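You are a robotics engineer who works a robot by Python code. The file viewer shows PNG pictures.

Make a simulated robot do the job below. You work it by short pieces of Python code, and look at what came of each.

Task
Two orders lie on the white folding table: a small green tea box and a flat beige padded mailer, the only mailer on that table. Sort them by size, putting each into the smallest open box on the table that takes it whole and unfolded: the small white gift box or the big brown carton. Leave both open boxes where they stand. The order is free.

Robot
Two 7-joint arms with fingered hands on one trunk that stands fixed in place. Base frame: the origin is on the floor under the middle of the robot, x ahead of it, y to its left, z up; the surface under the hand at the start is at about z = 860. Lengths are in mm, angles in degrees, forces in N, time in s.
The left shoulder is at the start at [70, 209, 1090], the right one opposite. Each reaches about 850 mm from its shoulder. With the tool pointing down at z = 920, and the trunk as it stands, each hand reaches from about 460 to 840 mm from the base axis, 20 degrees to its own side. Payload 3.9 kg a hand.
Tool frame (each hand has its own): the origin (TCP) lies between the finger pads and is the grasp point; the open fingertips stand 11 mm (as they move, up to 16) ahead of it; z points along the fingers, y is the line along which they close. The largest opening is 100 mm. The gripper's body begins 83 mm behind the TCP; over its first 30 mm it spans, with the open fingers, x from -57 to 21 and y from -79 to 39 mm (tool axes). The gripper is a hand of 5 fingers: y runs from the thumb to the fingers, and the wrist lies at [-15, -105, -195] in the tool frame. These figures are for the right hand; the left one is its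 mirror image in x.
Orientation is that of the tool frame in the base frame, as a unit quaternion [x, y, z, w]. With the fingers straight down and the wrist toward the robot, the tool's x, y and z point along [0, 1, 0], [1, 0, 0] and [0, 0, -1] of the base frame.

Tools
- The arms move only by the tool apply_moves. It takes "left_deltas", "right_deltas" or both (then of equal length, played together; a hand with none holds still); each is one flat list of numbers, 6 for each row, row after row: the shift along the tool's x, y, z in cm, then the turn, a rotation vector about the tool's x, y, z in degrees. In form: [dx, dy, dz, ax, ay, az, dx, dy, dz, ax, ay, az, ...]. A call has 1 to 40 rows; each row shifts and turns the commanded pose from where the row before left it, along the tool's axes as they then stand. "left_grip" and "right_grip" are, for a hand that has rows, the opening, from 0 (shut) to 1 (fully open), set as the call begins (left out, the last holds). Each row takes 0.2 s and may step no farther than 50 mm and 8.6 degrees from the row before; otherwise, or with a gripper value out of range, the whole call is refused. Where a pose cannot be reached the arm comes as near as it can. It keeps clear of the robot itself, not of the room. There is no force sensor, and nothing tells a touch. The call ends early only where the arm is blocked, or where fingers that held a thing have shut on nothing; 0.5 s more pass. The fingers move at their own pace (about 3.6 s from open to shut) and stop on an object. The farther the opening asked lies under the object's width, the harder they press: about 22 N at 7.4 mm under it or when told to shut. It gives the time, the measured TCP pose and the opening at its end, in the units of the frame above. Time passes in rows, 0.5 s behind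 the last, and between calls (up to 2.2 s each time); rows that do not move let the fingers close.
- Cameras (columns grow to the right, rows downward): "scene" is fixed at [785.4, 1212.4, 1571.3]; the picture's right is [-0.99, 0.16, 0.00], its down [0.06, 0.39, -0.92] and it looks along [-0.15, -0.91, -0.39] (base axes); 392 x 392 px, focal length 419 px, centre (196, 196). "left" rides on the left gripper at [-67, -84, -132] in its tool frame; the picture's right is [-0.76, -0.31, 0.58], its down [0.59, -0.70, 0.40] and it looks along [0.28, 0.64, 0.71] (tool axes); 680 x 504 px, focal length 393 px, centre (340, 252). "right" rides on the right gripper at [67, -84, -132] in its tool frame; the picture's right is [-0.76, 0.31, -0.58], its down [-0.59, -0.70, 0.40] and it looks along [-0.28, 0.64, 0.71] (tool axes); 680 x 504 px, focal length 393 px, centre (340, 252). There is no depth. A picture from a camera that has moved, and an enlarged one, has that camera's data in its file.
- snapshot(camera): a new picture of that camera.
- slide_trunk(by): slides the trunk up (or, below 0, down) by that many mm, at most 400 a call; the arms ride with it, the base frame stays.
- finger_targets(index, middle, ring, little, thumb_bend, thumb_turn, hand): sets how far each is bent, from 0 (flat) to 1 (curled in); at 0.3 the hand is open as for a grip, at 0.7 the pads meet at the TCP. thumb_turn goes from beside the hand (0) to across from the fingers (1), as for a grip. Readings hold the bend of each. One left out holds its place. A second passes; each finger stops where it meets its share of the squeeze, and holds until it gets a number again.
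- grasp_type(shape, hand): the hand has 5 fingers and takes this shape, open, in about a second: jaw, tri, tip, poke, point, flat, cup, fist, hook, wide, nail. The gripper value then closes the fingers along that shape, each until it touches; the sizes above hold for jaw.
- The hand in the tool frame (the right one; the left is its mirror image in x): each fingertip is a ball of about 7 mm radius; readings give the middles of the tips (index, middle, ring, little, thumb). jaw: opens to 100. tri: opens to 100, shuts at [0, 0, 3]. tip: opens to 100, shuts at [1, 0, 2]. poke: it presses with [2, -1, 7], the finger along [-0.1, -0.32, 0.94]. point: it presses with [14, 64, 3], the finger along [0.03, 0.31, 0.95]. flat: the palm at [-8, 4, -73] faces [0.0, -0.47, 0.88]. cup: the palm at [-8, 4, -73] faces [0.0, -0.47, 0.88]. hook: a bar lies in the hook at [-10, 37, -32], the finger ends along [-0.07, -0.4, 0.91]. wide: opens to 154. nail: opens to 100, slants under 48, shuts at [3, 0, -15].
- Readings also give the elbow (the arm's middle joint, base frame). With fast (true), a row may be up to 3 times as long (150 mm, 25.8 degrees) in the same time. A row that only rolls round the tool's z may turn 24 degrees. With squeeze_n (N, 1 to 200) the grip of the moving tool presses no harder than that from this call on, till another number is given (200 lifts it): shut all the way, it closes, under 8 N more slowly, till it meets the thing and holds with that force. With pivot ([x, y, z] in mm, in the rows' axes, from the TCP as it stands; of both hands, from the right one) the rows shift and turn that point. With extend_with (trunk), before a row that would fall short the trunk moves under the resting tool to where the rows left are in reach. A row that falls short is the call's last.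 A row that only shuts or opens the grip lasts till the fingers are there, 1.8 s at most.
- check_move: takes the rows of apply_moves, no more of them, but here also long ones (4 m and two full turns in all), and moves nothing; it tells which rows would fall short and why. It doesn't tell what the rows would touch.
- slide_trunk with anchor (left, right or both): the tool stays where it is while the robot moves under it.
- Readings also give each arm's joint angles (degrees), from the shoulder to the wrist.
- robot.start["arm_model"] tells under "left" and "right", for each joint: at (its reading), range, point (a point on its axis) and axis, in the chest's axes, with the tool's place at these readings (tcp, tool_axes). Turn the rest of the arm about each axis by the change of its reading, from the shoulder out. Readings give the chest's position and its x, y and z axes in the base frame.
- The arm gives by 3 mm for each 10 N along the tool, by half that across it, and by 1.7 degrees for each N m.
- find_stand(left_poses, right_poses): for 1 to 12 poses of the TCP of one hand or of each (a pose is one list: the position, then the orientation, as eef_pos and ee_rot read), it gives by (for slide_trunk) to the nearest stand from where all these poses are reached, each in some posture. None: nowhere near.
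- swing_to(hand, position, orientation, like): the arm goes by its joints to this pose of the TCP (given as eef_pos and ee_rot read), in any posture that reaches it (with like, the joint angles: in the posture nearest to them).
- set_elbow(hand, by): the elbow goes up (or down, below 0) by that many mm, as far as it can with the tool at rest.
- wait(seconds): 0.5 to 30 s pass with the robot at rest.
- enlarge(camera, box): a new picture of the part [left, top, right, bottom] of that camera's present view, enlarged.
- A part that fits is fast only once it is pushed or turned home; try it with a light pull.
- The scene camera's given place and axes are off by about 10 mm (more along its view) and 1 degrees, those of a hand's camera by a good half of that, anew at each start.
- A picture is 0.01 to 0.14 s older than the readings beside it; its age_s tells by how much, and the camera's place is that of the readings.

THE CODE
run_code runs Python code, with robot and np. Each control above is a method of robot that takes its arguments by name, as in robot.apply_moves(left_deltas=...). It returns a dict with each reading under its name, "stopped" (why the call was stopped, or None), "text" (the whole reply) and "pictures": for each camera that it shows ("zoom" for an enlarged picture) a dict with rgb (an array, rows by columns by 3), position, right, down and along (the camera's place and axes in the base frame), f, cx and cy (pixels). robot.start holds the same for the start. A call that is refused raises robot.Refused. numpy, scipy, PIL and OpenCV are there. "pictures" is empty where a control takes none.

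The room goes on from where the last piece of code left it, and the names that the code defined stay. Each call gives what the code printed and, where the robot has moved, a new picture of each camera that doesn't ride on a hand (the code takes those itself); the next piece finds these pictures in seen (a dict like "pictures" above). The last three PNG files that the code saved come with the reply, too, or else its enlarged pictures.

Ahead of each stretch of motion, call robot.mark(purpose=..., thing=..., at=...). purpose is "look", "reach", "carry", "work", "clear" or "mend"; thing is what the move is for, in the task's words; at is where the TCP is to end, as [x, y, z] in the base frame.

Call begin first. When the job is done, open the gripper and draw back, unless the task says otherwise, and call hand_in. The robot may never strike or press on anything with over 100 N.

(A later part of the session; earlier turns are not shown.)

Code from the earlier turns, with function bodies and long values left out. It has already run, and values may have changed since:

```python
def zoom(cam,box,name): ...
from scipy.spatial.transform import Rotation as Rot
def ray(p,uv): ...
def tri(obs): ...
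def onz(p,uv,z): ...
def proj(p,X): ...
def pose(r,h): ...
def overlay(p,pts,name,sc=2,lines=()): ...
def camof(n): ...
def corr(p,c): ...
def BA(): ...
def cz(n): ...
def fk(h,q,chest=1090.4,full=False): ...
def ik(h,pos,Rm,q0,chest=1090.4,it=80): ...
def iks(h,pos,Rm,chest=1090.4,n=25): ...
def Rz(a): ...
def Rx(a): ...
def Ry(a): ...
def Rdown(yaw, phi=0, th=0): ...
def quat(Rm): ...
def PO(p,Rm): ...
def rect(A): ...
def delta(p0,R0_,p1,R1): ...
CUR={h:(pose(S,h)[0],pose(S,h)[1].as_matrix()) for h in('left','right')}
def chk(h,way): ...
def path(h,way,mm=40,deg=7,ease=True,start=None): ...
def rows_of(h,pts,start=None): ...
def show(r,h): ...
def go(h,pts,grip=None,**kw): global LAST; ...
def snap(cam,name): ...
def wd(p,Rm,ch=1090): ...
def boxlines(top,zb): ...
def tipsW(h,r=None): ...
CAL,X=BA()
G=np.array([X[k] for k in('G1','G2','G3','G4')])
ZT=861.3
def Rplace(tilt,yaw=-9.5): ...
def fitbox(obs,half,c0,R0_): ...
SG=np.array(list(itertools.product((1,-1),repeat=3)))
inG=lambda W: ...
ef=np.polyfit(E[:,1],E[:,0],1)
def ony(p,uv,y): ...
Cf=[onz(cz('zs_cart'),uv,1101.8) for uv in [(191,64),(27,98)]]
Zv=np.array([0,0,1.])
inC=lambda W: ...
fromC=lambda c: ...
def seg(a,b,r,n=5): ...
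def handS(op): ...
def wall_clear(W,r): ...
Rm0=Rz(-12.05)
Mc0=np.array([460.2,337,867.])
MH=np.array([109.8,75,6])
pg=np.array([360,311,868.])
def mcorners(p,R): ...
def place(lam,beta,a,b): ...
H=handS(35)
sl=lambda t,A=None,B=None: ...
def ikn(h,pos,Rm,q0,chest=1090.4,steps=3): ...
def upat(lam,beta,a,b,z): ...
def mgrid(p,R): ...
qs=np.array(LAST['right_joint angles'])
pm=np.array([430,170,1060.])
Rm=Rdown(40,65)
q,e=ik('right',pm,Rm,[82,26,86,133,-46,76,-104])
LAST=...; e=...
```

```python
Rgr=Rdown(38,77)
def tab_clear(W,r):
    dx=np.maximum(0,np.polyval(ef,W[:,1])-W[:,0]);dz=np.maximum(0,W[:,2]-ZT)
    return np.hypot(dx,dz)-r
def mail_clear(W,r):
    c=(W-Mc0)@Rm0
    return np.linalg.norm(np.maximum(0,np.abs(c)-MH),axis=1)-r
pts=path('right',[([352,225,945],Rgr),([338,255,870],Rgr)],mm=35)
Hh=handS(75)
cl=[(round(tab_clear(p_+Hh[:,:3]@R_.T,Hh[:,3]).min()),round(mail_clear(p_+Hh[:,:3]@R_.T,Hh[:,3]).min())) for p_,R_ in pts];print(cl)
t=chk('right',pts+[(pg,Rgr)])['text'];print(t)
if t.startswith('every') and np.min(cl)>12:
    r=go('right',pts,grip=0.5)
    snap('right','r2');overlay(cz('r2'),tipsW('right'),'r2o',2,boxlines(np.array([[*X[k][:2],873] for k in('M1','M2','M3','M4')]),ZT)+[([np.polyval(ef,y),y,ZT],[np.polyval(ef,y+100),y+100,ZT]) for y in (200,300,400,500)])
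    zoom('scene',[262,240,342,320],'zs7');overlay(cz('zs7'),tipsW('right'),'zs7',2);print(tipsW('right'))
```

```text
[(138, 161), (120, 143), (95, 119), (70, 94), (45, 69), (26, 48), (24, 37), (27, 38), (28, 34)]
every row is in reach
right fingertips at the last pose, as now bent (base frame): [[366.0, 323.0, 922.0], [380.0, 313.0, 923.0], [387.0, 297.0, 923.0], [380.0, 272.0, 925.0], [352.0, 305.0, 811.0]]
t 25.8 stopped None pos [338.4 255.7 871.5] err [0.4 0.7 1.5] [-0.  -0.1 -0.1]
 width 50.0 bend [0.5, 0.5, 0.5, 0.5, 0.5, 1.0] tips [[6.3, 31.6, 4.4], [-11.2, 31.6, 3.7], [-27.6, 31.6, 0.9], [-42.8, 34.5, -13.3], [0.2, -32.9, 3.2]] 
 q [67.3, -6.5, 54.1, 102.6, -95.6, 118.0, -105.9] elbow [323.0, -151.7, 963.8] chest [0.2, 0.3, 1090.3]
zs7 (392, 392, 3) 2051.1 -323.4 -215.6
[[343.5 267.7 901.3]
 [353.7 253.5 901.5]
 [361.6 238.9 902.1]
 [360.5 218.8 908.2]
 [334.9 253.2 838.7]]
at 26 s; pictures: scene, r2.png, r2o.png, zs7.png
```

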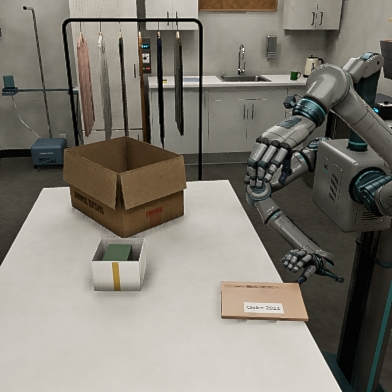

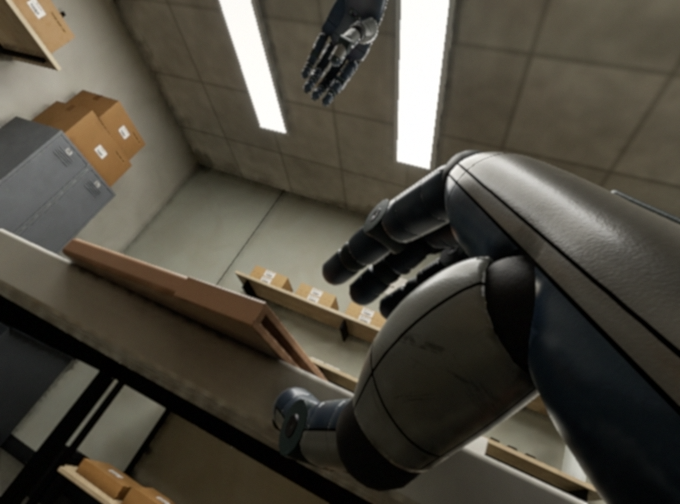

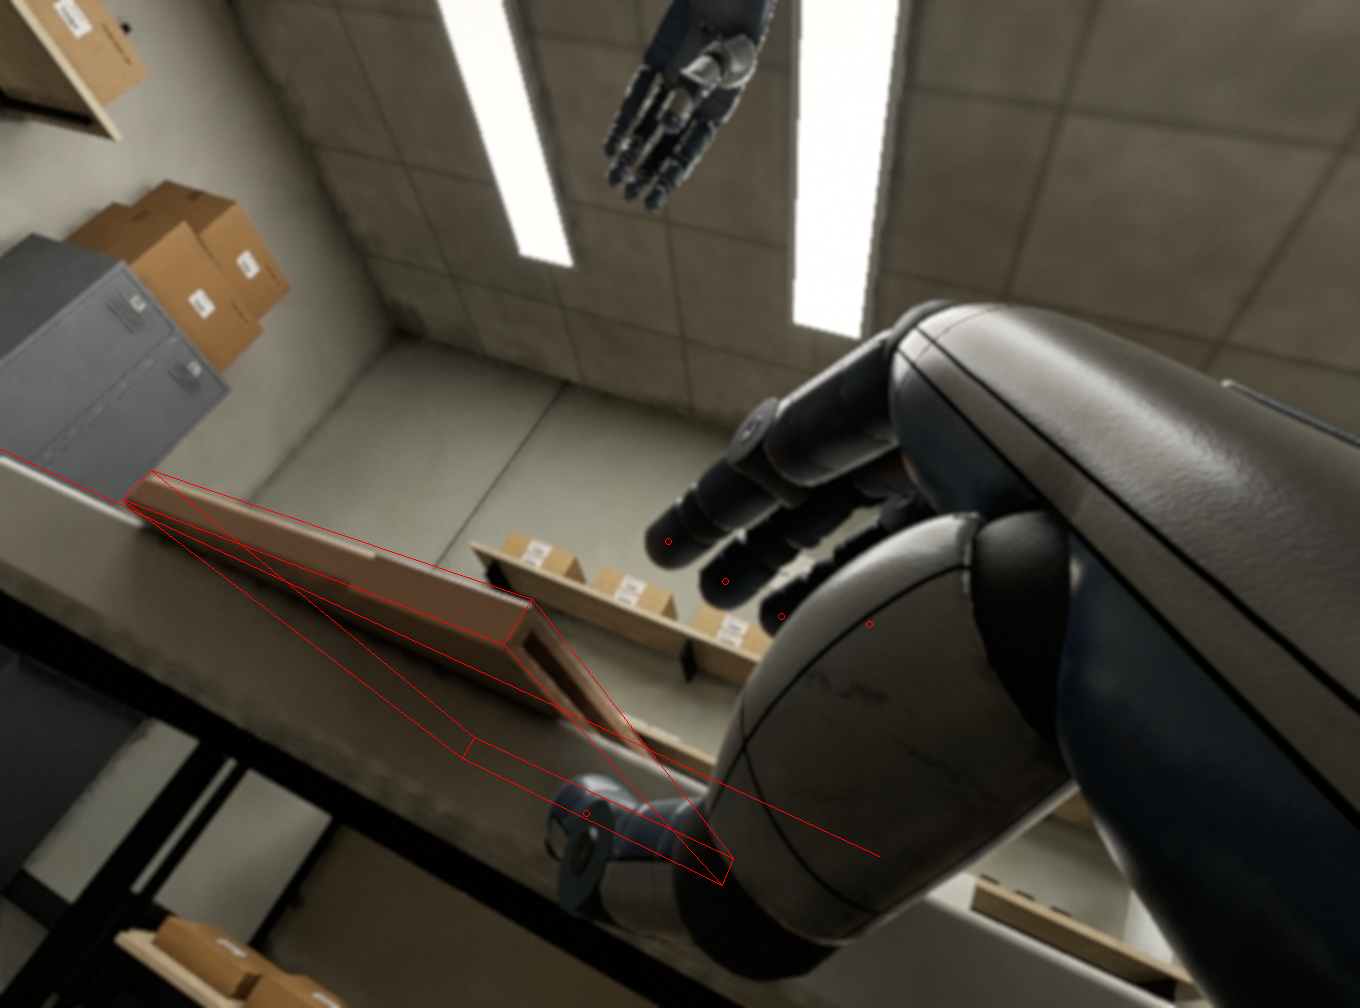

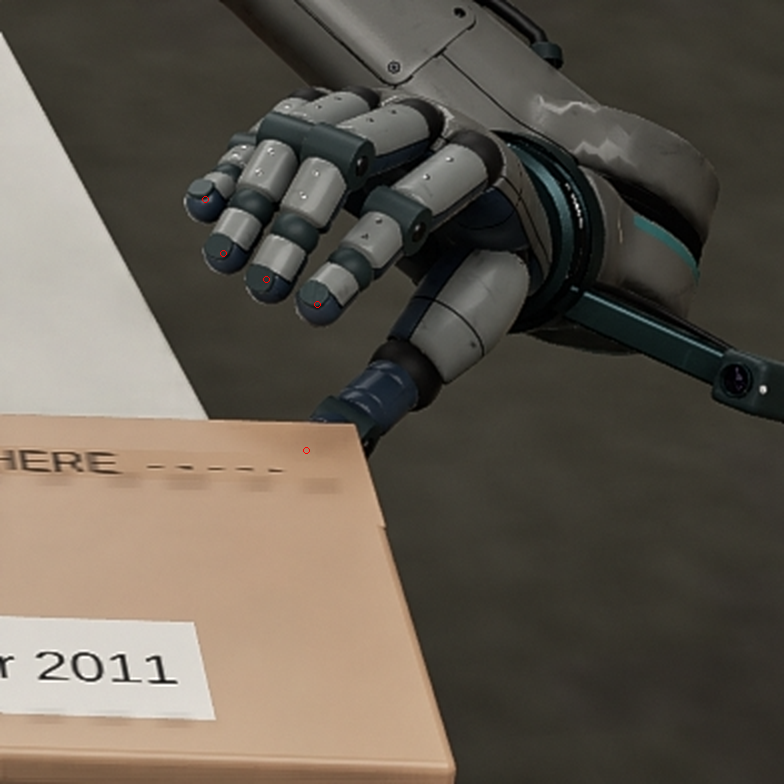

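```python
pg=np.array([358.6,308.5,866.3])
r=go('right',path('right',[(pg,Rgr)],mm=22))
p_=pose(r,'right')[0]
if not r['stopped'] and np.linalg.norm(p_-[359,309,867.5])<3:
    r=go('right',[(pg,Rgr)]*2,grip=0.0,squeeze_n=20)
print(tipsW('right'))
zoom('right',[150,200,450,440],'zr8');zoom('scene',[252,250,332,330],'zs8');overlay(cz('zs8'),tipsW('right'),'zs8',2,boxlines(np.array([[*X[k][:2],872.5] for k in('M1','M2','M3','M4')]),ZT)[::3])
```

```text
t 27.2 stopped None pos [358.5 308.9 865.8] err [-0.1  0.4 -0.5] [ 0.2 -0.  -0.1]
 width 50.2 bend [0.5, 0.5, 0.5, 0.5, 0.5, 1.0] tips [[6.3, 31.6, 4.4], [-11.2, 31.6, 3.7], [-27.6, 31.6, 0.9], [-42.8, 34.5, -13.3], [0.2, -32.9, 3.2]] 
 q [63.5, -13.1, 57.8, 89.6, -89.3, 108.3, -98.8] elbow [308.2, -123.5, 950.3] chest [1.2, -0.4, 1089.1]
t 29.8 stopped None pos [358.4 308.9 866.1] err [-0.2  0.4 -0.2] [-0.  -0.1 -0.3]
 width 11.5 bend [0.67, 0.65, 0.67, 0.68, 0.68, 1.0] tips [[4.8, 12.8, 3.3], [-10.0, 12.5, 2.2], [-26.5, 12.0, 0.2], [-42.8, 12.3, -11.8], [0.9, -8.2, 2.0]] 
 q [63.5, -13.1, 57.8, 89.6, -89.4, 108.3, -98.9] elbow [311.6, -118.9, 951.1] chest [1.2, -0.5, 1089.2]
[[360.2 316.5 877.8]
 [368.4 304.1 877.8]
 [376.9 289.8 877.9]
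 [377.8 269.8 880.9]
 [358.  309.6 857.7]]
zr8 (504, 680, 3) 824.8 424.0 109.2
zs8 (392, 392, 3) 2051.1 -274.4 -264.6
at 30 s; pictures: scene, zr8.png, zs8.png
```

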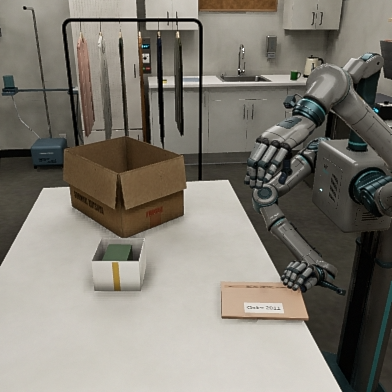

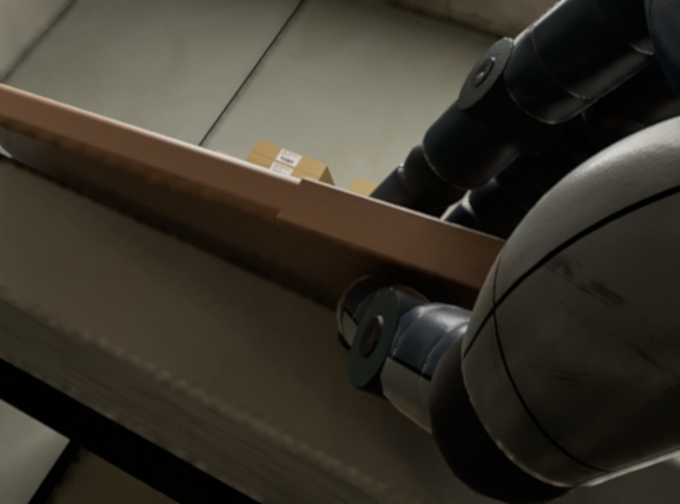

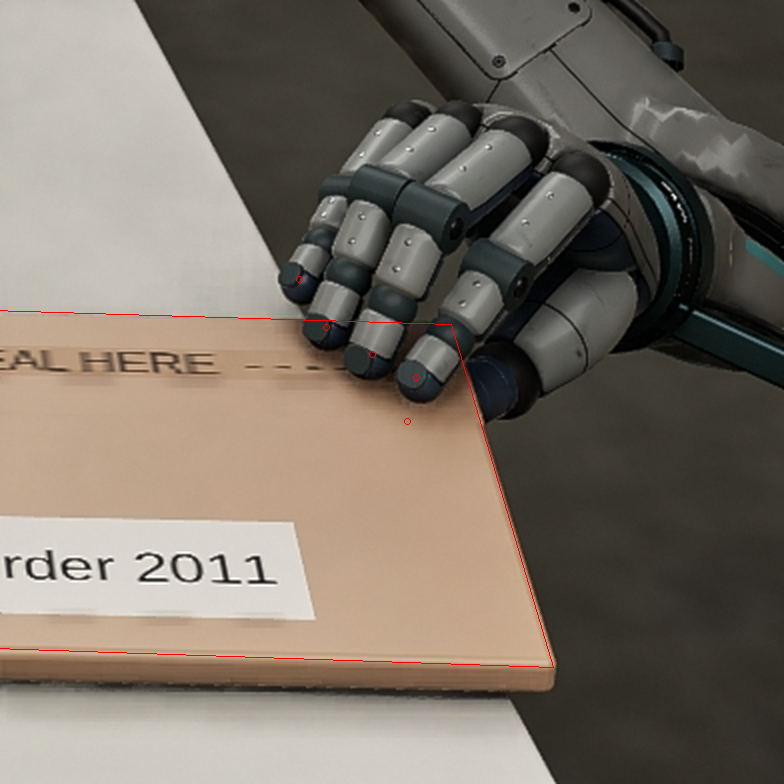

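```python
Mc0=np.array([460.2,337,867.]);relR=Rgr.T@Rm0;relp=Rgr.T@(Mc0-pg)
pp,Rp=place(12,10,128,66);over=upat(50,15,115,45,1275)
robot.mark(purpose='carry',thing='beige padded mailer',at=[float(round(v)) for v in pp])
pts=path('right',[(pg+[1,0,30],sl(.03,Rgr,over[1])),(pg+[28,-8,90],sl(.15,Rgr,over[1]))],mm=22)
Hc=handS(12)
print([(round(tab_clear(p_+Hc[:,:3]@R_.T,Hc[:,3]).min()),round(mcorners(p_,R_)[:,2].min())) for p_,R_ in pts])
t=chk('right',pts)['text'];print(t)
if t.startswith('every'):
    r=go('right',pts)
    snap('right','r9');zoom('scene',[200,215,330,335],'zs9')
    p_,R_=pose(r,'right');mc=mcorners(p_,R_.as_matrix())
    overlay(cz('zs9'),tipsW('right'),'zs9',2,[(mc[i],mc[j]) for i,j in((0,2),(2,6),(6,4),(4,0))])
```

```text
[(4, 867), (9, 880), (21, 894), (30, 907), (42, 918), (51, 926), (55, 929)]
every row is in reach
right fingertips at the last pose, as now bent (base frame): [[390.0, 307.0, 968.0], [398.0, 293.0, 967.0], [403.0, 278.0, 965.0], [402.0, 259.0, 967.0], [386.0, 301.0, 948.0]]
t 31.6 stopped None pos [386.7 299.3 956.2] err [ 0.1 -1.2 -0.1] [ 0.1 -0.2  0.3]
 width 11.4 bend [0.65, 0.66, 0.69, 0.68, 0.68, 1.0] tips [[5.9, 15.2, 3.0], [-10.3, 11.7, 4.5], [-27.2, 9.3, -1.7], [-42.8, 12.3, -11.8], [1.9, -5.3, 0.8]] 
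 q [67.6, -11.5, 71.5, 98.8, -81.7, 112.8, -111.8] elbow [324.5, -124.1, 975.8] chest [1.2, -0.4, 1089.1]
zs9 (392, 392, 3) 1262.2 -12.1 -42.2
at 32 s; pictures: scene, r9.png, zs9.png
```

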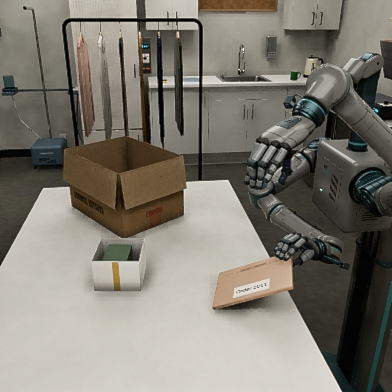

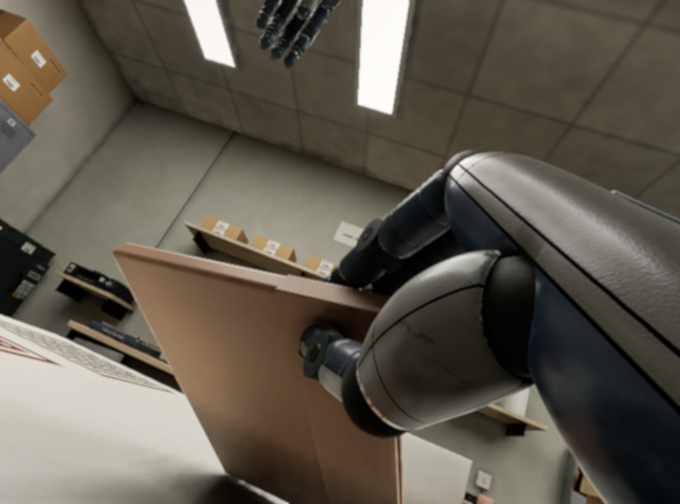

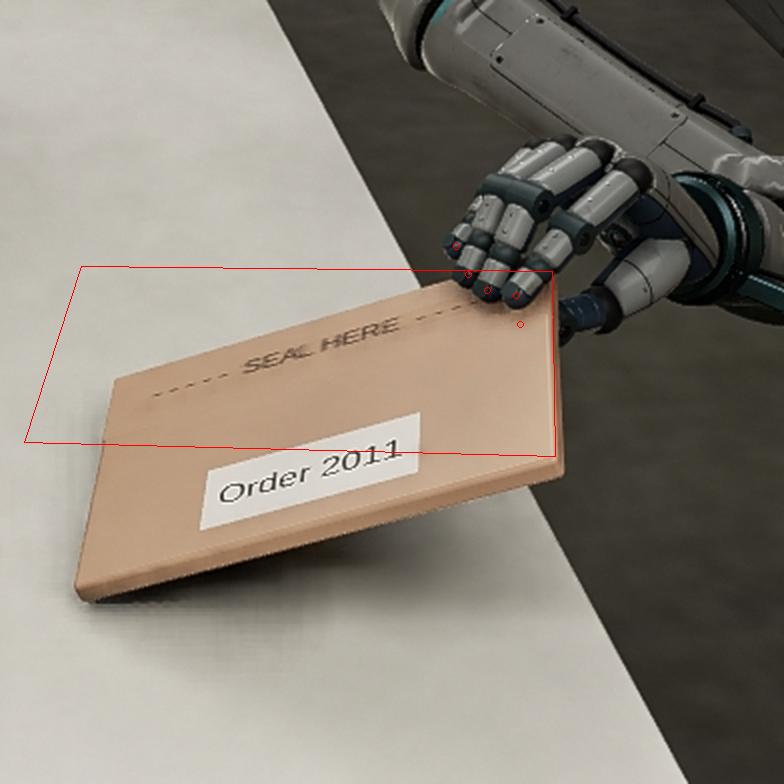

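```python
LB={k:tuple(((X[k]-Mc0)@Rm0)/MH) for k in('L1','L2','L3','L4')}
obs=[('zs9',LB['L1'],(100,265)),('zs9',LB['L2'],(208.5,235.5)),('zs9',LB['L3'],(210,206)),('zs9',LB['L4'],(104,235.5)),
('zs9',(1,-1,1),(57.5,189.5)),('zs9',(1,1,1),(37,292)),('zs9',(-1,1,1),(279,230)),
('r9',(-1,1,1),(125,243)),('r9',(-1,1,-1),(113,253)),('r9',(1,1,-1),(226,473))]
c,Rb=fitbox(obs,MH,np.array([480,330,920.]),Rm0@Ry(20))
print(c,Rot.from_matrix(Rb).as_euler('ZYX',degrees=True));print(c+(SG*MH)@Rb.T)
print('tips in mailer',(tipsW('right')-c)@Rb+[MH[0],MH[1],0])
p_,R_=pose(LAST,'right');R_=R_.as_matrix()
relR=R_.T@Rb;relp=R_.T@(c-p_)
with np.printoptions(precision=2):print(relR,relp)
zoom('scene',[268,225,318,275],'zs9b');zoom('right',[250,220,450,400],'zr9b')
```

```text
res [-0.5 -0.9  0.7 -0.2  0.4  0.4  0.3 -0.3  0.4 -0.7 -1.6 -0.3 -0.9 -1.4
  1.8 -0.3 -2.5  1.  -1.8  0.3]
[479.9 313.4 916.2] [-21.   25.8  -3. ]
[[600.  347.8 870.3]
 [594.9 349.1 859.5]
 [549.4 206.8 877.3]
 [544.3 208.1 866.5]
 [415.4 418.8 965.8]
 [410.4 420.1 955.1]
 [364.8 277.8 972.8]
 [359.7 279.1 962. ]]
tips in mailer [[13.5 36.  11.8]
 [26.9 26.3 11.8]
 [35.7 10.4 12.7]
 [39.9 -7.1 18.4]
 [18.8 29.7 -7.5]]
[[-0.73  0.65 -0.21]
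 [-0.19  0.1   0.98]
 [ 0.66  0.75  0.05]] [-36.64 -10.49  95.02]
zs9b (392, 392, 3) 3281.7 -564.5 -227.4
zr9b (504, 680, 3) 1099.7 312.0 89.6
at 32 s; pictures: zs9b.png, zr9b.png
```

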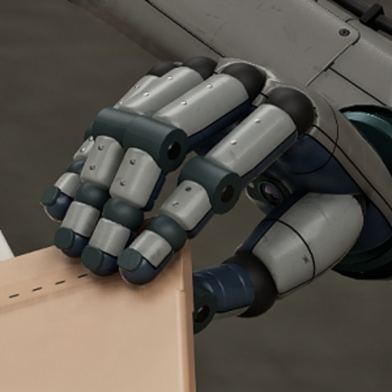

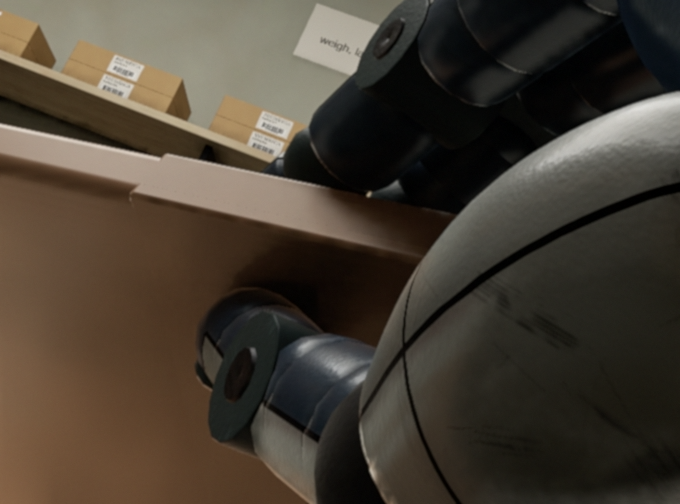

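```python
def ori(head,lam,beta):
    l,be,hd=np.radians([lam,beta,head]);hb=np.array([np.cos(hd),np.sin(hd),0]);ha=np.cross(Zv,hb)
    e3=np.cos(l)*hb+np.sin(l)*Zv;f=np.sin(l)*hb-np.cos(l)*Zv
    return np.stack([np.cos(be)*f-np.sin(be)*ha,np.sin(be)*f+np.cos(be)*ha,e3],1)@relR.T
print('now',np.degrees(np.arctan2(Rb[1,2],Rb[0,2])),np.degrees(np.arcsin(Rb[2,2])),np.degrees(np.arctan2(-Rb[2,1],-Rb[2,0])))
way=[([430,270,1045],ori(-12,42,20)),([490,200,1125],ori(-22,20,24))]
pts=path('right',way,mm=28,deg=6)
for p1,R1 in pts: print(p1,round(mcorners(p1,R1)[:,2].min()),p1+R1@[-15,-105,-195],p1+R1@[67,-84,-132])
t=chk('right',pts)['text'];print(t)
if t.startswith('every'):
    r=go('right',pts)
    snap('right','r10');zoom('scene',[170,150,330,310],'zs10')
    p_,R_=pose(r,'right');mc=mcorners(p_,R_.as_matrix())
    overlay(cz('zs10'),tipsW('right'),'zs10',2,[(mc[i],mc[j]) for i,j in((0,2),(2,6),(6,4),(4,0))])
```

```text
now -14.276504569735055 64.06041781488369 6.087594920023049
[389.9 299.2 964.6] 861 [203.  186.6 923.9] [222.9 289.8 933.2]
[396.8 295.6 981.1] 862 [204.3 188.1 955.2] [227.8 290.8 962. ]
[ 406.1  289.3 1001.1] 864 [208.4 188.7 994.3] [236.  290.5 997.5]
[ 416.2  281.6 1020.6] 867 [ 215.2  188.1 1033.2] [ 246.5  288.8 1032.5]
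[ 426.8  272.7 1039.6] 870 [ 224.6  186.8 1071.5] [ 259.3  286.3 1066.6]
[ 438.3  262.3 1058.4] 875 [ 236.2  184.9 1107.7] [ 274.6  282.9 1100.1]
[ 450.9  249.  1076.8] 882 [ 250.3  180.3 1142.5] [ 292.5  276.5 1132.6]
[ 463.8  233.7 1094. ] 889 [ 266.4  173.  1175.4] [ 311.9  267.4 1163.1]
[ 476.8  217.3 1110. ] 897 [ 284.   163.9 1206.3] [ 332.5  256.5 1191.2]
[ 486.   205.2 1120.6] 902 [ 297.2  156.7 1226.7] [ 347.5  247.9 1209.7]
[ 490.  200. 1125.] 905 [ 303.1  153.4 1235.3] [ 354.   244.1 1217.4]
every row is in reach
right fingertips at the last pose, as now bent (base frame): [[505.0, 204.0, 1131.0], [502.0, 190.0, 1124.0], [497.0, 173.0, 1122.0], [494.0, 154.0, 1126.0], [485.0, 203.0, 1122.0]]
t 34.3 stopped None pos [ 488.9  199.5 1125.2] err [-1.1 -0.5  0.2] [ 0.1  0.1 -0. ]
 width 8.3 bend [0.7, 0.71, 0.7, 0.68, 0.75, 1.0] tips [[6.2, 8.7, 1.7], [-11.1, 8.5, 1.7], [-26.6, 8.9, -1.1], [-42.7, 11.8, -11.3], [-1.3, 2.7, -0.5]] 
 q [86.1, -7.0, 115.6, 99.1, -34.0, 137.0, -144.0] elbow [351.7, -146.0, 1083.5] chest [-0.8, -1.5, 1091.0]
zs10 (392, 392, 3) 1025.5 63.7 112.7
at 35 s; pictures: scene, r10.png, zs10.png
```

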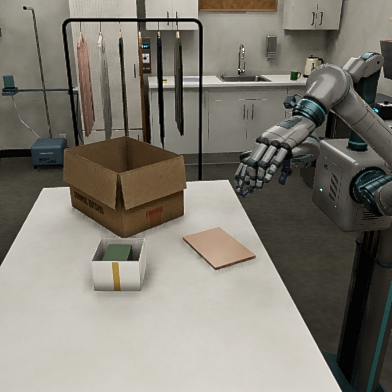

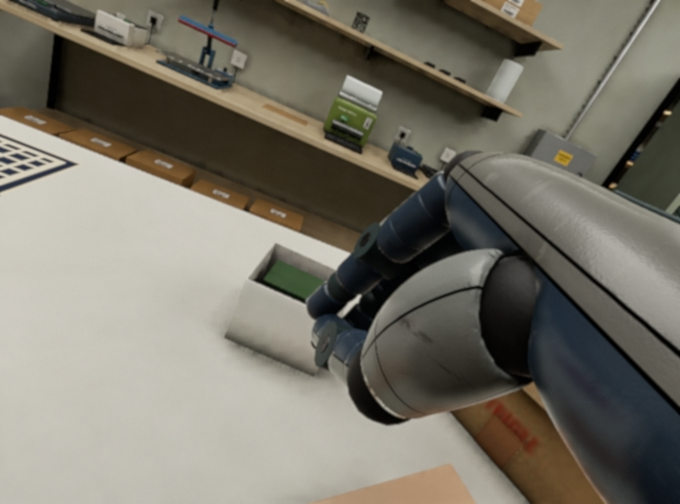

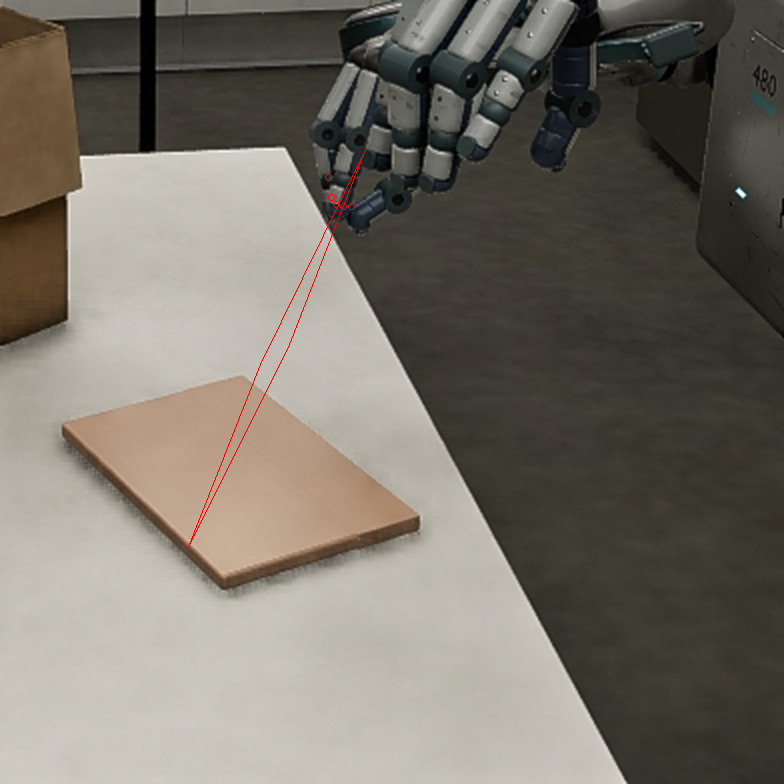

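```python
zoom('scene',[175,205,263,293],'zs11')
zoom('scene',[55,125,200,300],'zs11b')
Ctop=np.array([X['C_right'],X['C_near'],Cf[1],Cf[0]])
overlay(cz('zs11b'),[],'zs11b',2,boxlines(G,ZT)[::3]+boxlines(Ctop,ZT))
zoom('right',[300,400,500,504],'zr11')
N=np.array([onz(cz('zs10'),np.array(uv)/2,872.3) for uv in [(63,425),(243,376),(419,516),(225,576)]]);print(N,N.mean(0),np.linalg.norm(N-np.roll(N,1,0),axis=1))
print(onz(cz('r10'),(450,464),872.3))
```

```text
zs11 (392, 392, 3) 1864.6 93.5 -40.1
zs11b (392, 392, 3) 937.6 349.4 159.0
zr11 (504, 680, 3) 1335.4 136.0 -352.8
[[624.7 -32.8 872.3]
 [484.4 -85.  872.3]
 [413.2 123.  872.3]
 [551.8 171.6 872.3]] [518.5  44.2 872.3] [217.  149.8 219.8 146.8]
[670.  -67.7 872.3]
at 35 s; pictures: zs11.png, zs11b.png, zr11.png
```

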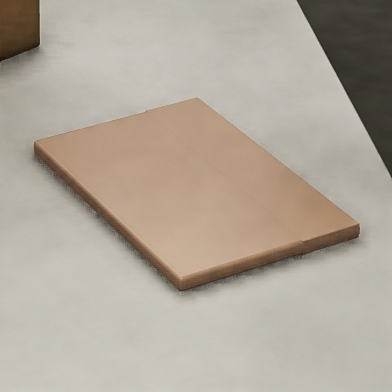

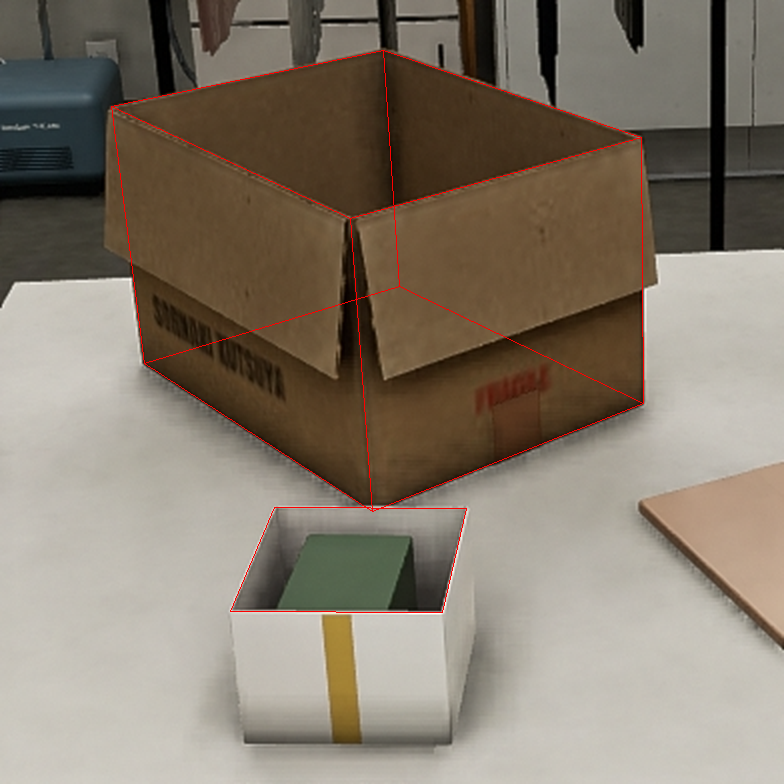

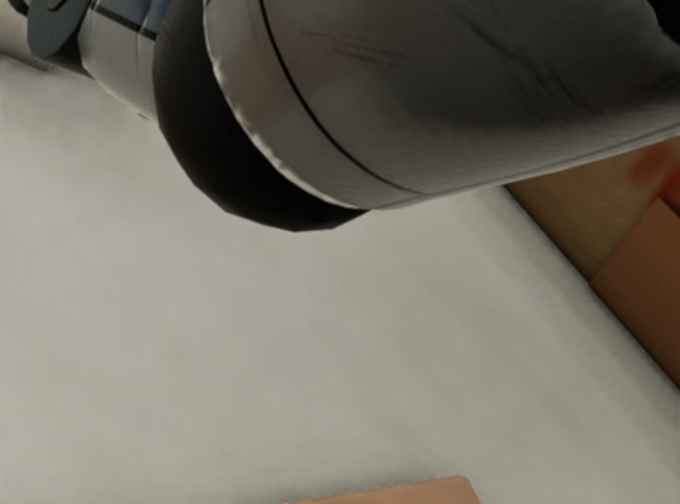

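```python
N=np.array([onz(cz('zs11'),np.array(uv),872.3) for uv in [(33.5,141),(197.5,97),(360,224),(181,280)]]);print(N,N.mean(0),np.linalg.norm(N-np.roll(N,1,0),axis=1))
print(onz(cz('zr11'),(466,476),872.3))
u=(N[0]-N[1]+N[3]-N[2]);v=(N[3]-N[0]+N[2]-N[1]);print(np.degrees(np.arctan2(u[1],u[0])),np.degrees(np.arctan2(v[1],v[0]))-90)
for y in(-15,60,130,200):
  for psi in(20,30):
    for pit in (4,):
        Rm_=Rdown(psi,90-pit);p1=np.array([np.polyval(ef,y)-15,y,867])
        pts=path('right',[(p1+[45,10,150],Rdown(psi+8,62)),(p1+[-2,0,70],Rm_),(p1,Rm_)])
        q=np.array(LAST['right_joint angles']);em=0
        for a_,b_ in pts:
            q,e=ikn('right',a_,b_,q);em=max(e,em)
        print(y,psi,pit,len(pts),q,round(em,1),fk('right',q,full=True)[2][[3,5]].ravel(),'\n    ',chk('right',pts)['text'].split('\n')[0][:230])
```

```text
[[625.8 -33.5 872.3]
 [485.3 -84.8 872.3]
 [412.2 123.  872.3]
 [552.9 173.1 872.3]] [519.   44.4 872.3] [219.1 149.6 220.3 149.4]
[624.1 -36.2 872.3]
19.834459266130068 19.40108109919197
-15 20 4 15 [126.2 -23.   25.8 144.  -64.1 164.  -80.3] 109.1 [ 295.7  -84.2 1222.5  193.9  -94.8  900.3] 
     right hand would fall short: row 6, 7, 8, 9, 10, 11, 12, 13, 14, 15 (row 6: joint 4 at its end (1 is at the shoulder); short by 35.0 mm and 6.0 degrees; another posture of the arm reaches the last pose; with extend_with the robot 
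-15 30 4 15 [  51.7   50.3   56.   125.4 -137.4  109.3  -92.5] 65.5 [ 219.  -414.7  951.5  178.3 -128.8  775.6] 
     right hand would fall short: row 5, 6, 7, 8, 9, 10, 11, 12, 13, 14, 15 (row 5: joint 4 at its end (1 is at the shoulder); short by 9.0 mm and 2.0 degrees; another posture of the arm reaches the last pose; with extend_with the robo
60 20 4 14 [119.3 -23.   32.  134.3 -70.3 164.  -93.9] 95.2 [ 308.2  -81.6 1195.3  198.   -37.7  878.7] 
     right hand would fall short: row 6, 7, 8, 9, 11, 12, 13, 14 (row 6: joint 4 at its end (1 is at the shoulder); short by 13.0 mm and 3.0 degrees; another posture of the arm reaches the last pose; with extend_with the robot looks fo
60 30 4 15 [  58.7   29.7   51.2  119.6 -130.7  121.5 -107.6] 32.6 [ 284.  -331.5  938.7  181.1  -53.8  775.6] 
     right hand would fall short: row 6, 7, 8, 9, 10, 11, 12, 13, 14 (row 6: joint 4 at its end (1 is at the shoulder); short by 5.0 mm and 1.0 degrees; another posture of the arm reaches the last pose; with extend_with the robot looks
130 20 4 14 [  44.9   15.6   64.6  108.1 -128.6  120.9 -119.9] 0.1 [ 262.  -260.2  879.7  166.4   47.   775.6] 
     right hand would fall short: row 9, 10, 11, 12, 13, 14 (row 9: the arm would meet the robot's body; short by 5.0 mm and 1.0 degrees; another posture of the arm reaches the last pose; with extend_with the robot looks for a place fr
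130 30 4 15 [  46.6   22.    64.8  111.4 -124.5  107.3 -104.2] 0.1 [ 262.9 -291.7  890.8  183.7   16.2  775.6] 
     every row is in reach
200 20 4 14 [  46.9    0.9   63.8   96.  -122.8  124.4 -122. ] 0.1 [ 271.8 -186.4  883.8  169.   117.   775.6] 
     right hand would fall short: row 10, 11, 12, 13, 14 (row 10: the arm would meet the robot's body; short by 24.0 mm and 7.0 degrees; another posture of the arm reaches the last pose; with extend_with the robot looks for a place fro
200 30 4 15 [  49.2    7.    63.7  100.5 -118.3  111.5 -107.7] 0.1 [ 280.3 -217.3  891.3  186.2   86.2  775.6] 
     every row is in reach
at 35 s; pictures: scene
```

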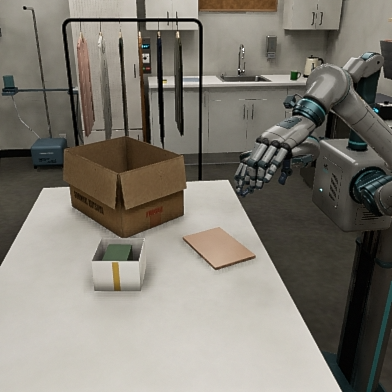

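```python
robot.mark(purpose='mend',thing='beige padded mailer',at=[552,56,870])
r=robot.grasp_type(shape='wide',hand='left');LAST=r;show(r,'left');show(r,'right')
zoom('scene',[230,125,310,205],'zs12')
```

```text
t 35.6 stopped None pos [ 519.9  471.8 1269.4] err [-0.1  1.8 -0.6] [0.1 0.  0.1]
 width 152.0 bend [0.12, 0.14, 0.12, 0.0, 0.0, 1.0] tips [[-6.4, 81.0, -17.5], [11.8, 82.7, -15.1], [28.5, 82.3, -18.1], [45.6, 72.5, -37.9], [1.8, -84.1, -13.0]] 
 q [154.0, 66.0, 67.9, 78.2, -62.9, -111.2, 64.3] elbow [141.6, 460.8, 1215.0] chest [-0.9, -1.6, 1091.0]
t 35.6 stopped None pos [ 488.6  199.7 1125. ] err [-1.4 -0.3  0. ] [-0.   0.1 -0.1]
 width 0.1 bend [0.71, 0.72, 0.71, 0.7, 0.71, 1.0] tips [[6.4, 6.5, 1.7], [-9.8, 2.1, 2.7], [-27.4, 4.9, 0.1], [-42.6, 8.7, -12.2], [0.4, -0.6, 0.4]] 
 q [86.1, -7.1, 115.5, 99.2, -34.0, 137.0, -144.0] elbow [351.7, -146.0, 1083.5] chest [-0.9, -1.6, 1091.0]
zs12 (392, 392, 3) 2051.1 -166.6 347.9
at 36 s; pictures: scene, zs12.png
```

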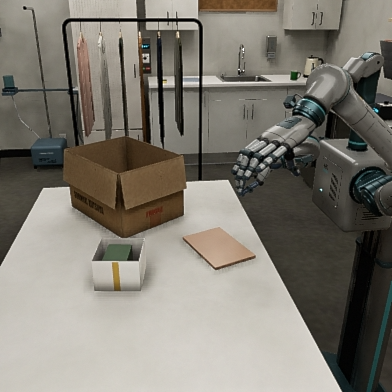

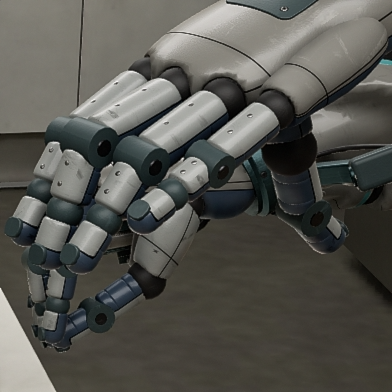

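```python
Mc0=np.array([518.6,43.8,866.8]);Rm0=Rz(19.6)
Rgr=Rdown(34,86);pw=np.array([352,208,867.])
ptsR=path('right',[([410,205,1020],Rdown(38,62)),([349,206,930],Rdown(35,82)),(pw,Rgr)],mm=35)
RL=Rdown(-77,-1.4);pL=Mc0+Rm0@[32,0,0];pL[2]=865.3
ptsL=path('left',[([620,330,1130],Rdown(-20,8)),([575,110,960],Rdown(-68,2)),(pL+[0,0,14],RL)],mm=40,deg=8)
dl=5
ptsL=[CUR['left']]*dl+ptsL;ptsR=ptsR+[ptsR[-1]]*(len(ptsL)-len(ptsR))
def armS(h,q,op):
    T,Rr_,P_,_=fk(h,q,full=True);Hh=handS(op).copy()
    if h=='left':Hh[:,0]*=-1
    return np.vstack([np.c_[T+Hh[:,:3]@Rr_.T,Hh[:,3]],seg(P_[2],P_[3],55,6),seg(P_[3],P_[5],50,9)])
def armgap(A,B):return (np.linalg.norm(A[:,None,:3]-B[None,:,:3],axis=2)-A[:,None,3]-B[None,:,3]).min()
def sim2(ptsL,ptsR,opL=150,opR=55,pr=True):
    qL=np.array(LAST['left_joint angles']);qR=np.array(LAST['right_joint angles'])
    for (a,A),(b,B) in zip(ptsL,ptsR):
        qL,eL=ikn('left',np.array(a,float),A,qL,steps=1);qR,eR=ikn('right',np.array(b,float),B,qR,steps=1)
        SL,SR=armS('left',qL,opL),armS('right',qR,opR)
        print(np.array(a),np.array(b),'e',round(eL),round(eR),'gap',round(armgap(SL,SR)),'carton',round(wall_clear(SL[:,:3],SL[:,3]).min()),round(wall_clear(SR[:,:3],SR[:,3]).min()),'tabR',round(tab_clear(SR[:,:3],SR[:,3]).min()),'elbL',fk('left',qL,full=True)[2][3])
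    print(qL,qR)
McF=np.array([381,228,866.8]);dRz=Rz(13)
endL=(McF+dRz@(pL-Mc0),dRz@RL)
dr=path('left',[endL],start=(pL,RL),mm=60,ease=False)
sim2(ptsL+dr,ptsR+[ptsR[-1]]*len(dr))
print(len(ptsL),robot.check_move(left_deltas=rows_of('left',ptsL+dr),right_deltas=rows_of('right',ptsR+[ptsR[-1]]*len(dr)))['text'])
```

```text
[ 520.  470. 1270.] [ 487.9  200.3 1123. ] e 0 0 gap 170 carton 603 180 tabR 167 elbL [ 144.8  460.5 1212.4]
[ 520.  470. 1270.] [ 482.8  201.  1117.5] e 0 0 gap 162 carton 603 175 tabR 159 elbL [ 146.7  460.9 1210.5]
[ 520.  470. 1270.] [ 475.   201.8 1108. ] e 0 0 gap 154 carton 604 171 tabR 146 elbL [ 148.3  461.2 1208.8]
[ 520.  470. 1270.] [ 465.6  202.5 1096. ] e 0 0 gap 143 carton 603 169 tabR 132 elbL [ 149.7  461.4 1207.4]
[ 520.  470. 1270.] [ 455.   203.2 1081.8] e 0 0 gap 132 carton 603 170 tabR 119 elbL [ 151.   461.6 1206.2]
[ 529.8  462.3 1261.3] [ 443.3  203.8 1065.9] e 0 0 gap 127 carton 594 174 tabR 107 elbL [ 154.7  462.  1202.6]
[ 548.9  446.4 1243.7] [ 430.8  204.3 1048.7] e 0 0 gap 129 carton 565 179 tabR 96 elbL [ 161.3  462.  1197.2]
[ 571.2  425.3 1221.3] [ 417.6  204.8 1030.5] e 0 0 gap 137 carton 523 186 tabR 87 elbL [ 170.   461.1 1191.5]
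[ 591.1  402.5 1198.2] [ 401.9  205.2 1010.3] e 0 0 gap 147 carton 481 194 tabR 73 elbL [ 179.3  459.3 1186.1]
[ 606.9  378.4 1174.6] [380.  205.4 986.6] e 0 0 gap 156 carton 439 203 tabR 48 elbL [ 188.4  457.2 1180.6]
[ 616.9  353.3 1151.1] [360.1 205.6 961.3] e 0 0 gap 175 carton 400 216 tabR 29 elbL [ 196.2  455.5 1174.4]
[ 620.   327.2 1127.5] [349.  206.  931.4] e 0 0 gap 182 carton 364 231 tabR 21 elbL [ 201.6  455.  1167.5]
[ 618.2  297.6 1103.7] [349.4 206.8 899.1] e 0 0 gap 201 carton 330 241 tabR 10 elbL [ 206.9  453.7 1161.9]
[ 614.2  266.8 1081.6] [350.9 207.6 876.6] e 0 0 gap 215 carton 300 249 tabR 8 elbL [ 213.4  451.3 1157.3]
[ 608.6  235.8 1060.4] [352. 208. 867.] e 0 0 gap 220 carton 274 253 tabR 6 elbL [ 221.1  447.7 1153.3]
[ 601.8  204.9 1039.2] [352. 208. 867.] e 0 0 gap 210 carton 251 254 tabR 6 elbL [ 230.3  442.6 1149.5]
[ 594.1  174.6 1017.5] [352. 208. 867.] e 0 0 gap 191 carton 229 255 tabR 6 elbL [ 241.   436.  1145.2]
[586.  145.5 994.3] [352. 208. 867.] e 0 0 gap 175 carton 208 256 tabR 6 elbL [ 253.1  427.6 1139.9]
[577.7 118.4 969. ] [352. 208. 867.] e 0 0 gap 164 carton 186 257 tabR 6 elbL [ 266.3  417.4 1132.8]
[569.1  94.3 940.8] [352. 208. 867.] e 0 0 gap 154 carton 168 257 tabR 6 elbL [ 277.8  407.4 1125.6]
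[559.3  73.4 910.6] [352. 208. 867.] e 0 0 gap 149 carton 155 258 tabR 6 elbL [ 287.5  398.1 1117.6]
[551.9  60.  888.8] [352. 208. 867.] e 0 0 gap 132 carton 147 259 tabR 6 elbL [ 294.   391.1 1111.4]
[548.7  54.5 879.3] [352. 208. 867.] e 0 0 gap 125 carton 144 260 tabR 6 elbL [ 296.9  387.9 1108.7]
[513.5 102.2 865.3] [352. 208. 867.] e 0 0 gap 87 carton 204 261 tabR 6 elbL [ 254.3  431.7 1105.1]
[478.4 149.9 865.3] [352. 208. 867.] e 0 0 gap 63 carton 264 262 tabR 6 elbL [ 202.1  466.2 1102.1]
[443.2 197.6 865.3] [352. 208. 867.] e 0 0 gap 49 carton 325 263 tabR 6 elbL [ 142.3  489.2 1094.6]
[408.  245.2 865.3] [352. 208. 867.] e 0 0 gap 38 carton 386 263 tabR 6 elbL [  78.1  498.2 1084.3]
[ 99.8  94.3  75.5 126.7 -53.9 -67.  -20. ] [  43.6   10.4   69.5  100.6 -118.7   98.7  -99. ]
23 every row is in reach
left fingertips at the last pose, as now bent (base frame): [[440.0, 171.0, 880.0], [457.0, 177.0, 877.0], [471.0, 185.0, 880.0], [483.0, 200.0, 901.0], [374.0, 322.0, 879.0]]
right fingertips at the last pose, as now bent (base frame): [[350.0, 214.0, 874.0], [360.0, 201.0, 869.0], [367.0, 186.0, 871.0], [366.0, 167.0, 877.0], [352.0, 208.0, 867.0]]
at 36 s; pictures: scene
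```

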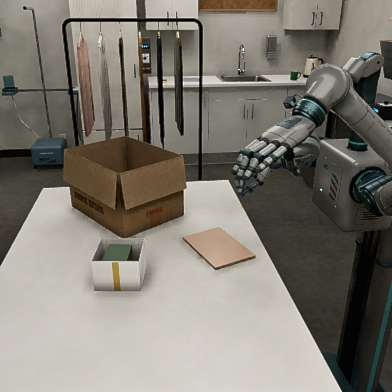

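```python
def go2(ptsL,ptsR,**kw):
    global LAST
    r=robot.apply_moves(left_deltas=rows_of('left',ptsL),right_deltas=rows_of('right',ptsR),**kw);LAST=r
    CUR['left']=(np.array(ptsL[-1][0],float),ptsL[-1][1]);CUR['right']=(np.array(ptsR[-1][0],float),ptsR[-1][1])
    show(r,'left');show(r,'right')
    if r['stopped']:print(r['text'])
    return r
robot.mark(purpose='mend',thing='beige padded mailer',at=[549,55,863])
r=go2(ptsL,ptsR,right_grip=0.52)
print(tipsW('left'),(tipsW('left')-Mc0)@Rm0,tipsW('right'))
zoom('scene',[170,190,320,310],'zs13');zoom('scene',[180,205,255,280],'zs13b');snap('left','l13')
```

```text
t 40.7 stopped None pos [551.2  57.6 876.8] err [ 2.5  3.1 -2.5] [0.1 0.1 0.1]
 width 153.5 bend [0.1, 0.13, 0.1, 0.0, 0.0, 1.0] tips [[-5.9, 83.1, -20.0], [11.4, 83.8, -15.9], [28.4, 84.0, -19.7], [47.3, 76.5, -41.5], [-0.4, -84.2, -14.3]] 
 q [99.7, 43.2, 74.9, 92.5, -45.7, -60.1, -22.1] elbow [298.4, 382.7, 1120.0] chest [0.2, -0.0, 1090.3]
t 40.7 stopped None pos [351.5 210.1 868.7] err [-0.5  2.1  1.7] [ 0.1  0.  -0.2]
 width 56.5 bend [0.47, 0.5, 0.49, 0.49, 0.49, 1.0] tips [[6.1, 34.0, 5.7], [-11.3, 32.8, 3.3], [-27.1, 34.2, 0.3], [-43.0, 35.0, -12.4], [0.4, -33.9, 3.2]] 
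 q [42.6, 10.6, 70.6, 100.8, -118.8, 97.1, -98.7] elbow [256.2, -233.6, 872.1] chest [0.2, -0.0, 1090.3]
[[564.  -25.2 894.6]
 [581.  -21.9 890.5]
 [597.7 -18.5 894.3]
 [614.5  -7.5 916.3]
 [532.1 139.2 893.3]] [[ 19.6 -80.3  27.8]
 [ 36.8 -82.9  23.7]
 [ 53.6 -85.2  27.5]
 [ 73.2 -80.5  49.5]
 [ 44.8  85.3  26.5]] [[354.7 219.8 902.2]
 [362.4 204.  901.2]
 [368.9 189.3 902.9]
 [367.3 169.1 904.7]
 [352.  210.7 834.7]]
zs13 (392, 392, 3) 1093.9 67.9 54.9
zs13b (392, 392, 3) 2187.8 83.6 -47.0
at 41 s; pictures: scene, zs13.png, zs13b.png, l13.png
```

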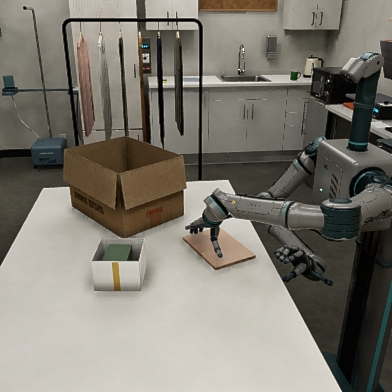

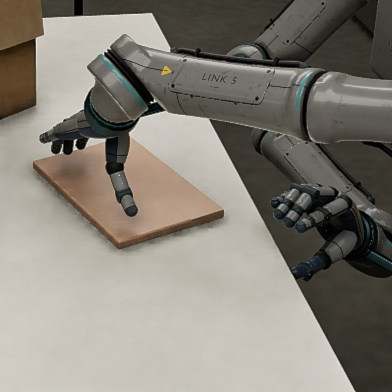

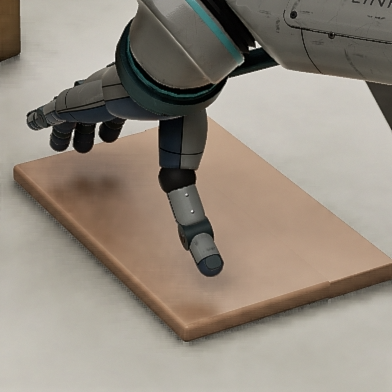

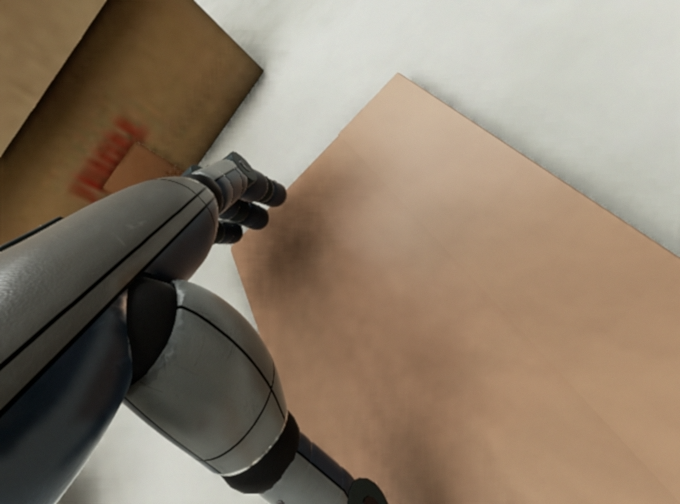

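```python
pLc=CUR['left'][0]+[0,0,-17]
def dragpose(t,McF=McF,ang=13):
    D=Rz(ang*t);return (Mc0+(McF-Mc0)*t+D@(pLc-Mc0),D@RL)
pts=[(pLc+[0,0,z],RL) for z in(9,3,0)]+[dragpose(t) for t in(.03,.1,.19,.28,.35,.38)]
robot.mark(purpose='mend',thing='beige padded mailer',at=[float(round(v)) for v in dragpose(1)[0]])
r=go('left',pts);print(tipsW('left'))
def mline(c,Rm):
    mc=c+(SG*MH)@Rm.T;return [(mc[i],mc[j]) for i,j in((0,2),(2,6),(6,4),(4,0))]
t=.38
zoom('scene',[190,210,320,320],'zs14');overlay(cz('zs14'),[],'zs14',2,mline(Mc0+(McF-Mc0)*t,Rz(13*t)@Rm0));snap('left','l14')
```

```text
t 42.9 stopped None pos [496.  129.6 862. ] err [ 0.6  2.5 -0.3] [-0.1 -0.  -0. ]
 width 153.7 bend [0.1, 0.13, 0.1, 0.0, 0.0, 1.0] tips [[-5.9, 83.1, -20.0], [11.0, 83.9, -17.9], [28.4, 84.0, -19.7], [47.3, 76.5, -41.5], [1.2, -84.7, -13.8]] 
 q [102.6, 61.9, 70.6, 109.6, -52.3, -57.2, -19.2] elbow [230.2, 448.5, 1116.2] chest [0.1, 0.4, 1088.8]
[[516.1  48.3 880.1]
 [532.4  52.8 878. ]
 [549.   58.  879.8]
 [564.9  70.5 901.8]
 [471.2 210.2 877.7]]
zs14 (392, 392, 3) 1262.2 18.1 -12.1
at 43 s; pictures: scene, zs14.png, l14.png
```

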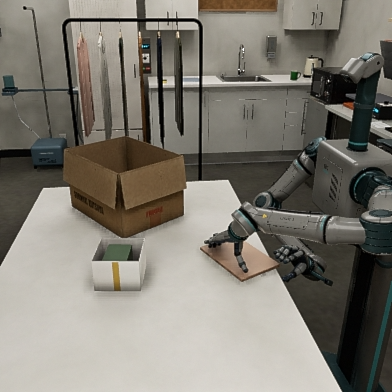

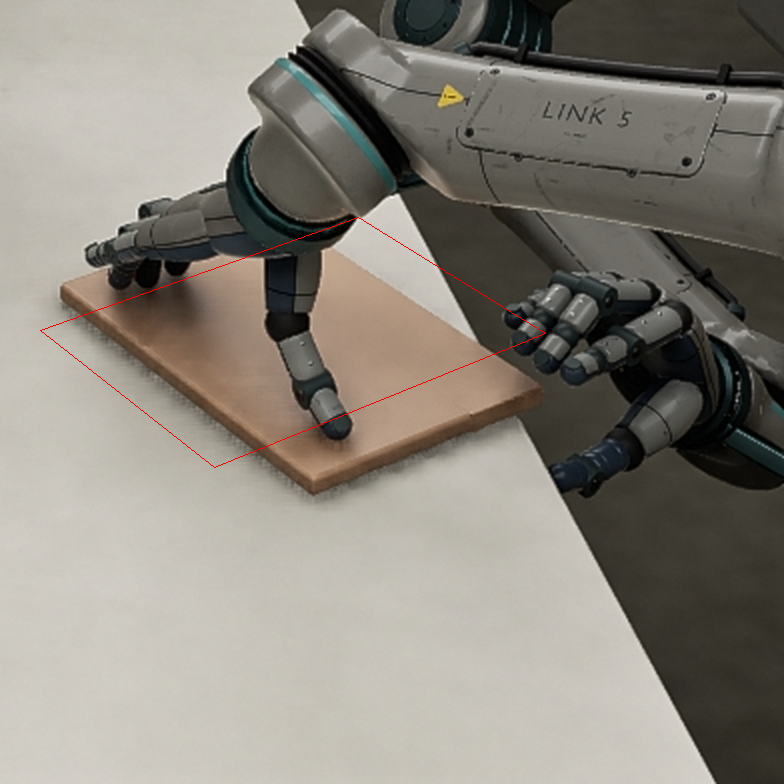

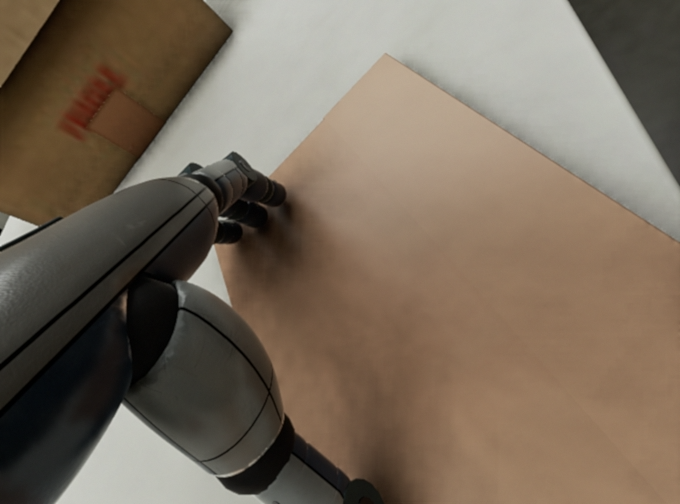

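```python
MH=np.array([74.8,109.8,5.5])
obs=[('zs14',(1,-1,1),(30.5,143)),('zs14',(1,1,1),(157,240.5)),('zs14',(-1,1,1),(271,195)),('l14',(-1,-1,1),(386,53))]
c,Rb=fitbox(obs,MH,np.array([466,113,867.]),Rz(24))
print(c,Rot.from_matrix(Rb).as_euler('ZYX',degrees=True),'planned',Mc0+(McF-Mc0)*.38,19.6+13*.38)
print([onz(cz(n),uv,872.3) for n,s,uv in obs]);print((tipsW('left')-c)@Rb)
print('edge',[ (e:=onz(cz('l14'),uv,ZT),np.polyval(ef,e[1])) for uv in((570,0),(679,198))])
```

```text
res [-1.  -0.9  0.   0.9  0.5 -0.8  0.8  0.4]
[465.5 111.2 864.1] [24.   0.2 -0.3] planned [466.3 113.8 866.8] 24.540000000000003
[array([578.5,  47.3, 872.3]), array([490.4, 245.5, 872.3]), array([355.4, 187. , 872.3]), array([441.9, -17.8, 872.3])]
[[ 20.6 -78.1  15.7]
 [ 37.3 -80.6  13.6]
 [ 54.6 -82.6  15.5]
 [ 74.1 -77.8  37.5]
 [ 45.3  88.1  14.3]]
edge [(array([359.8,  10.4, 861.3]), np.float64(361.5226751421088)), (array([366.1, 117.5, 861.3]), np.float64(365.4581112480575))]
at 43 s; pictures: none, as the robot has not moved
```

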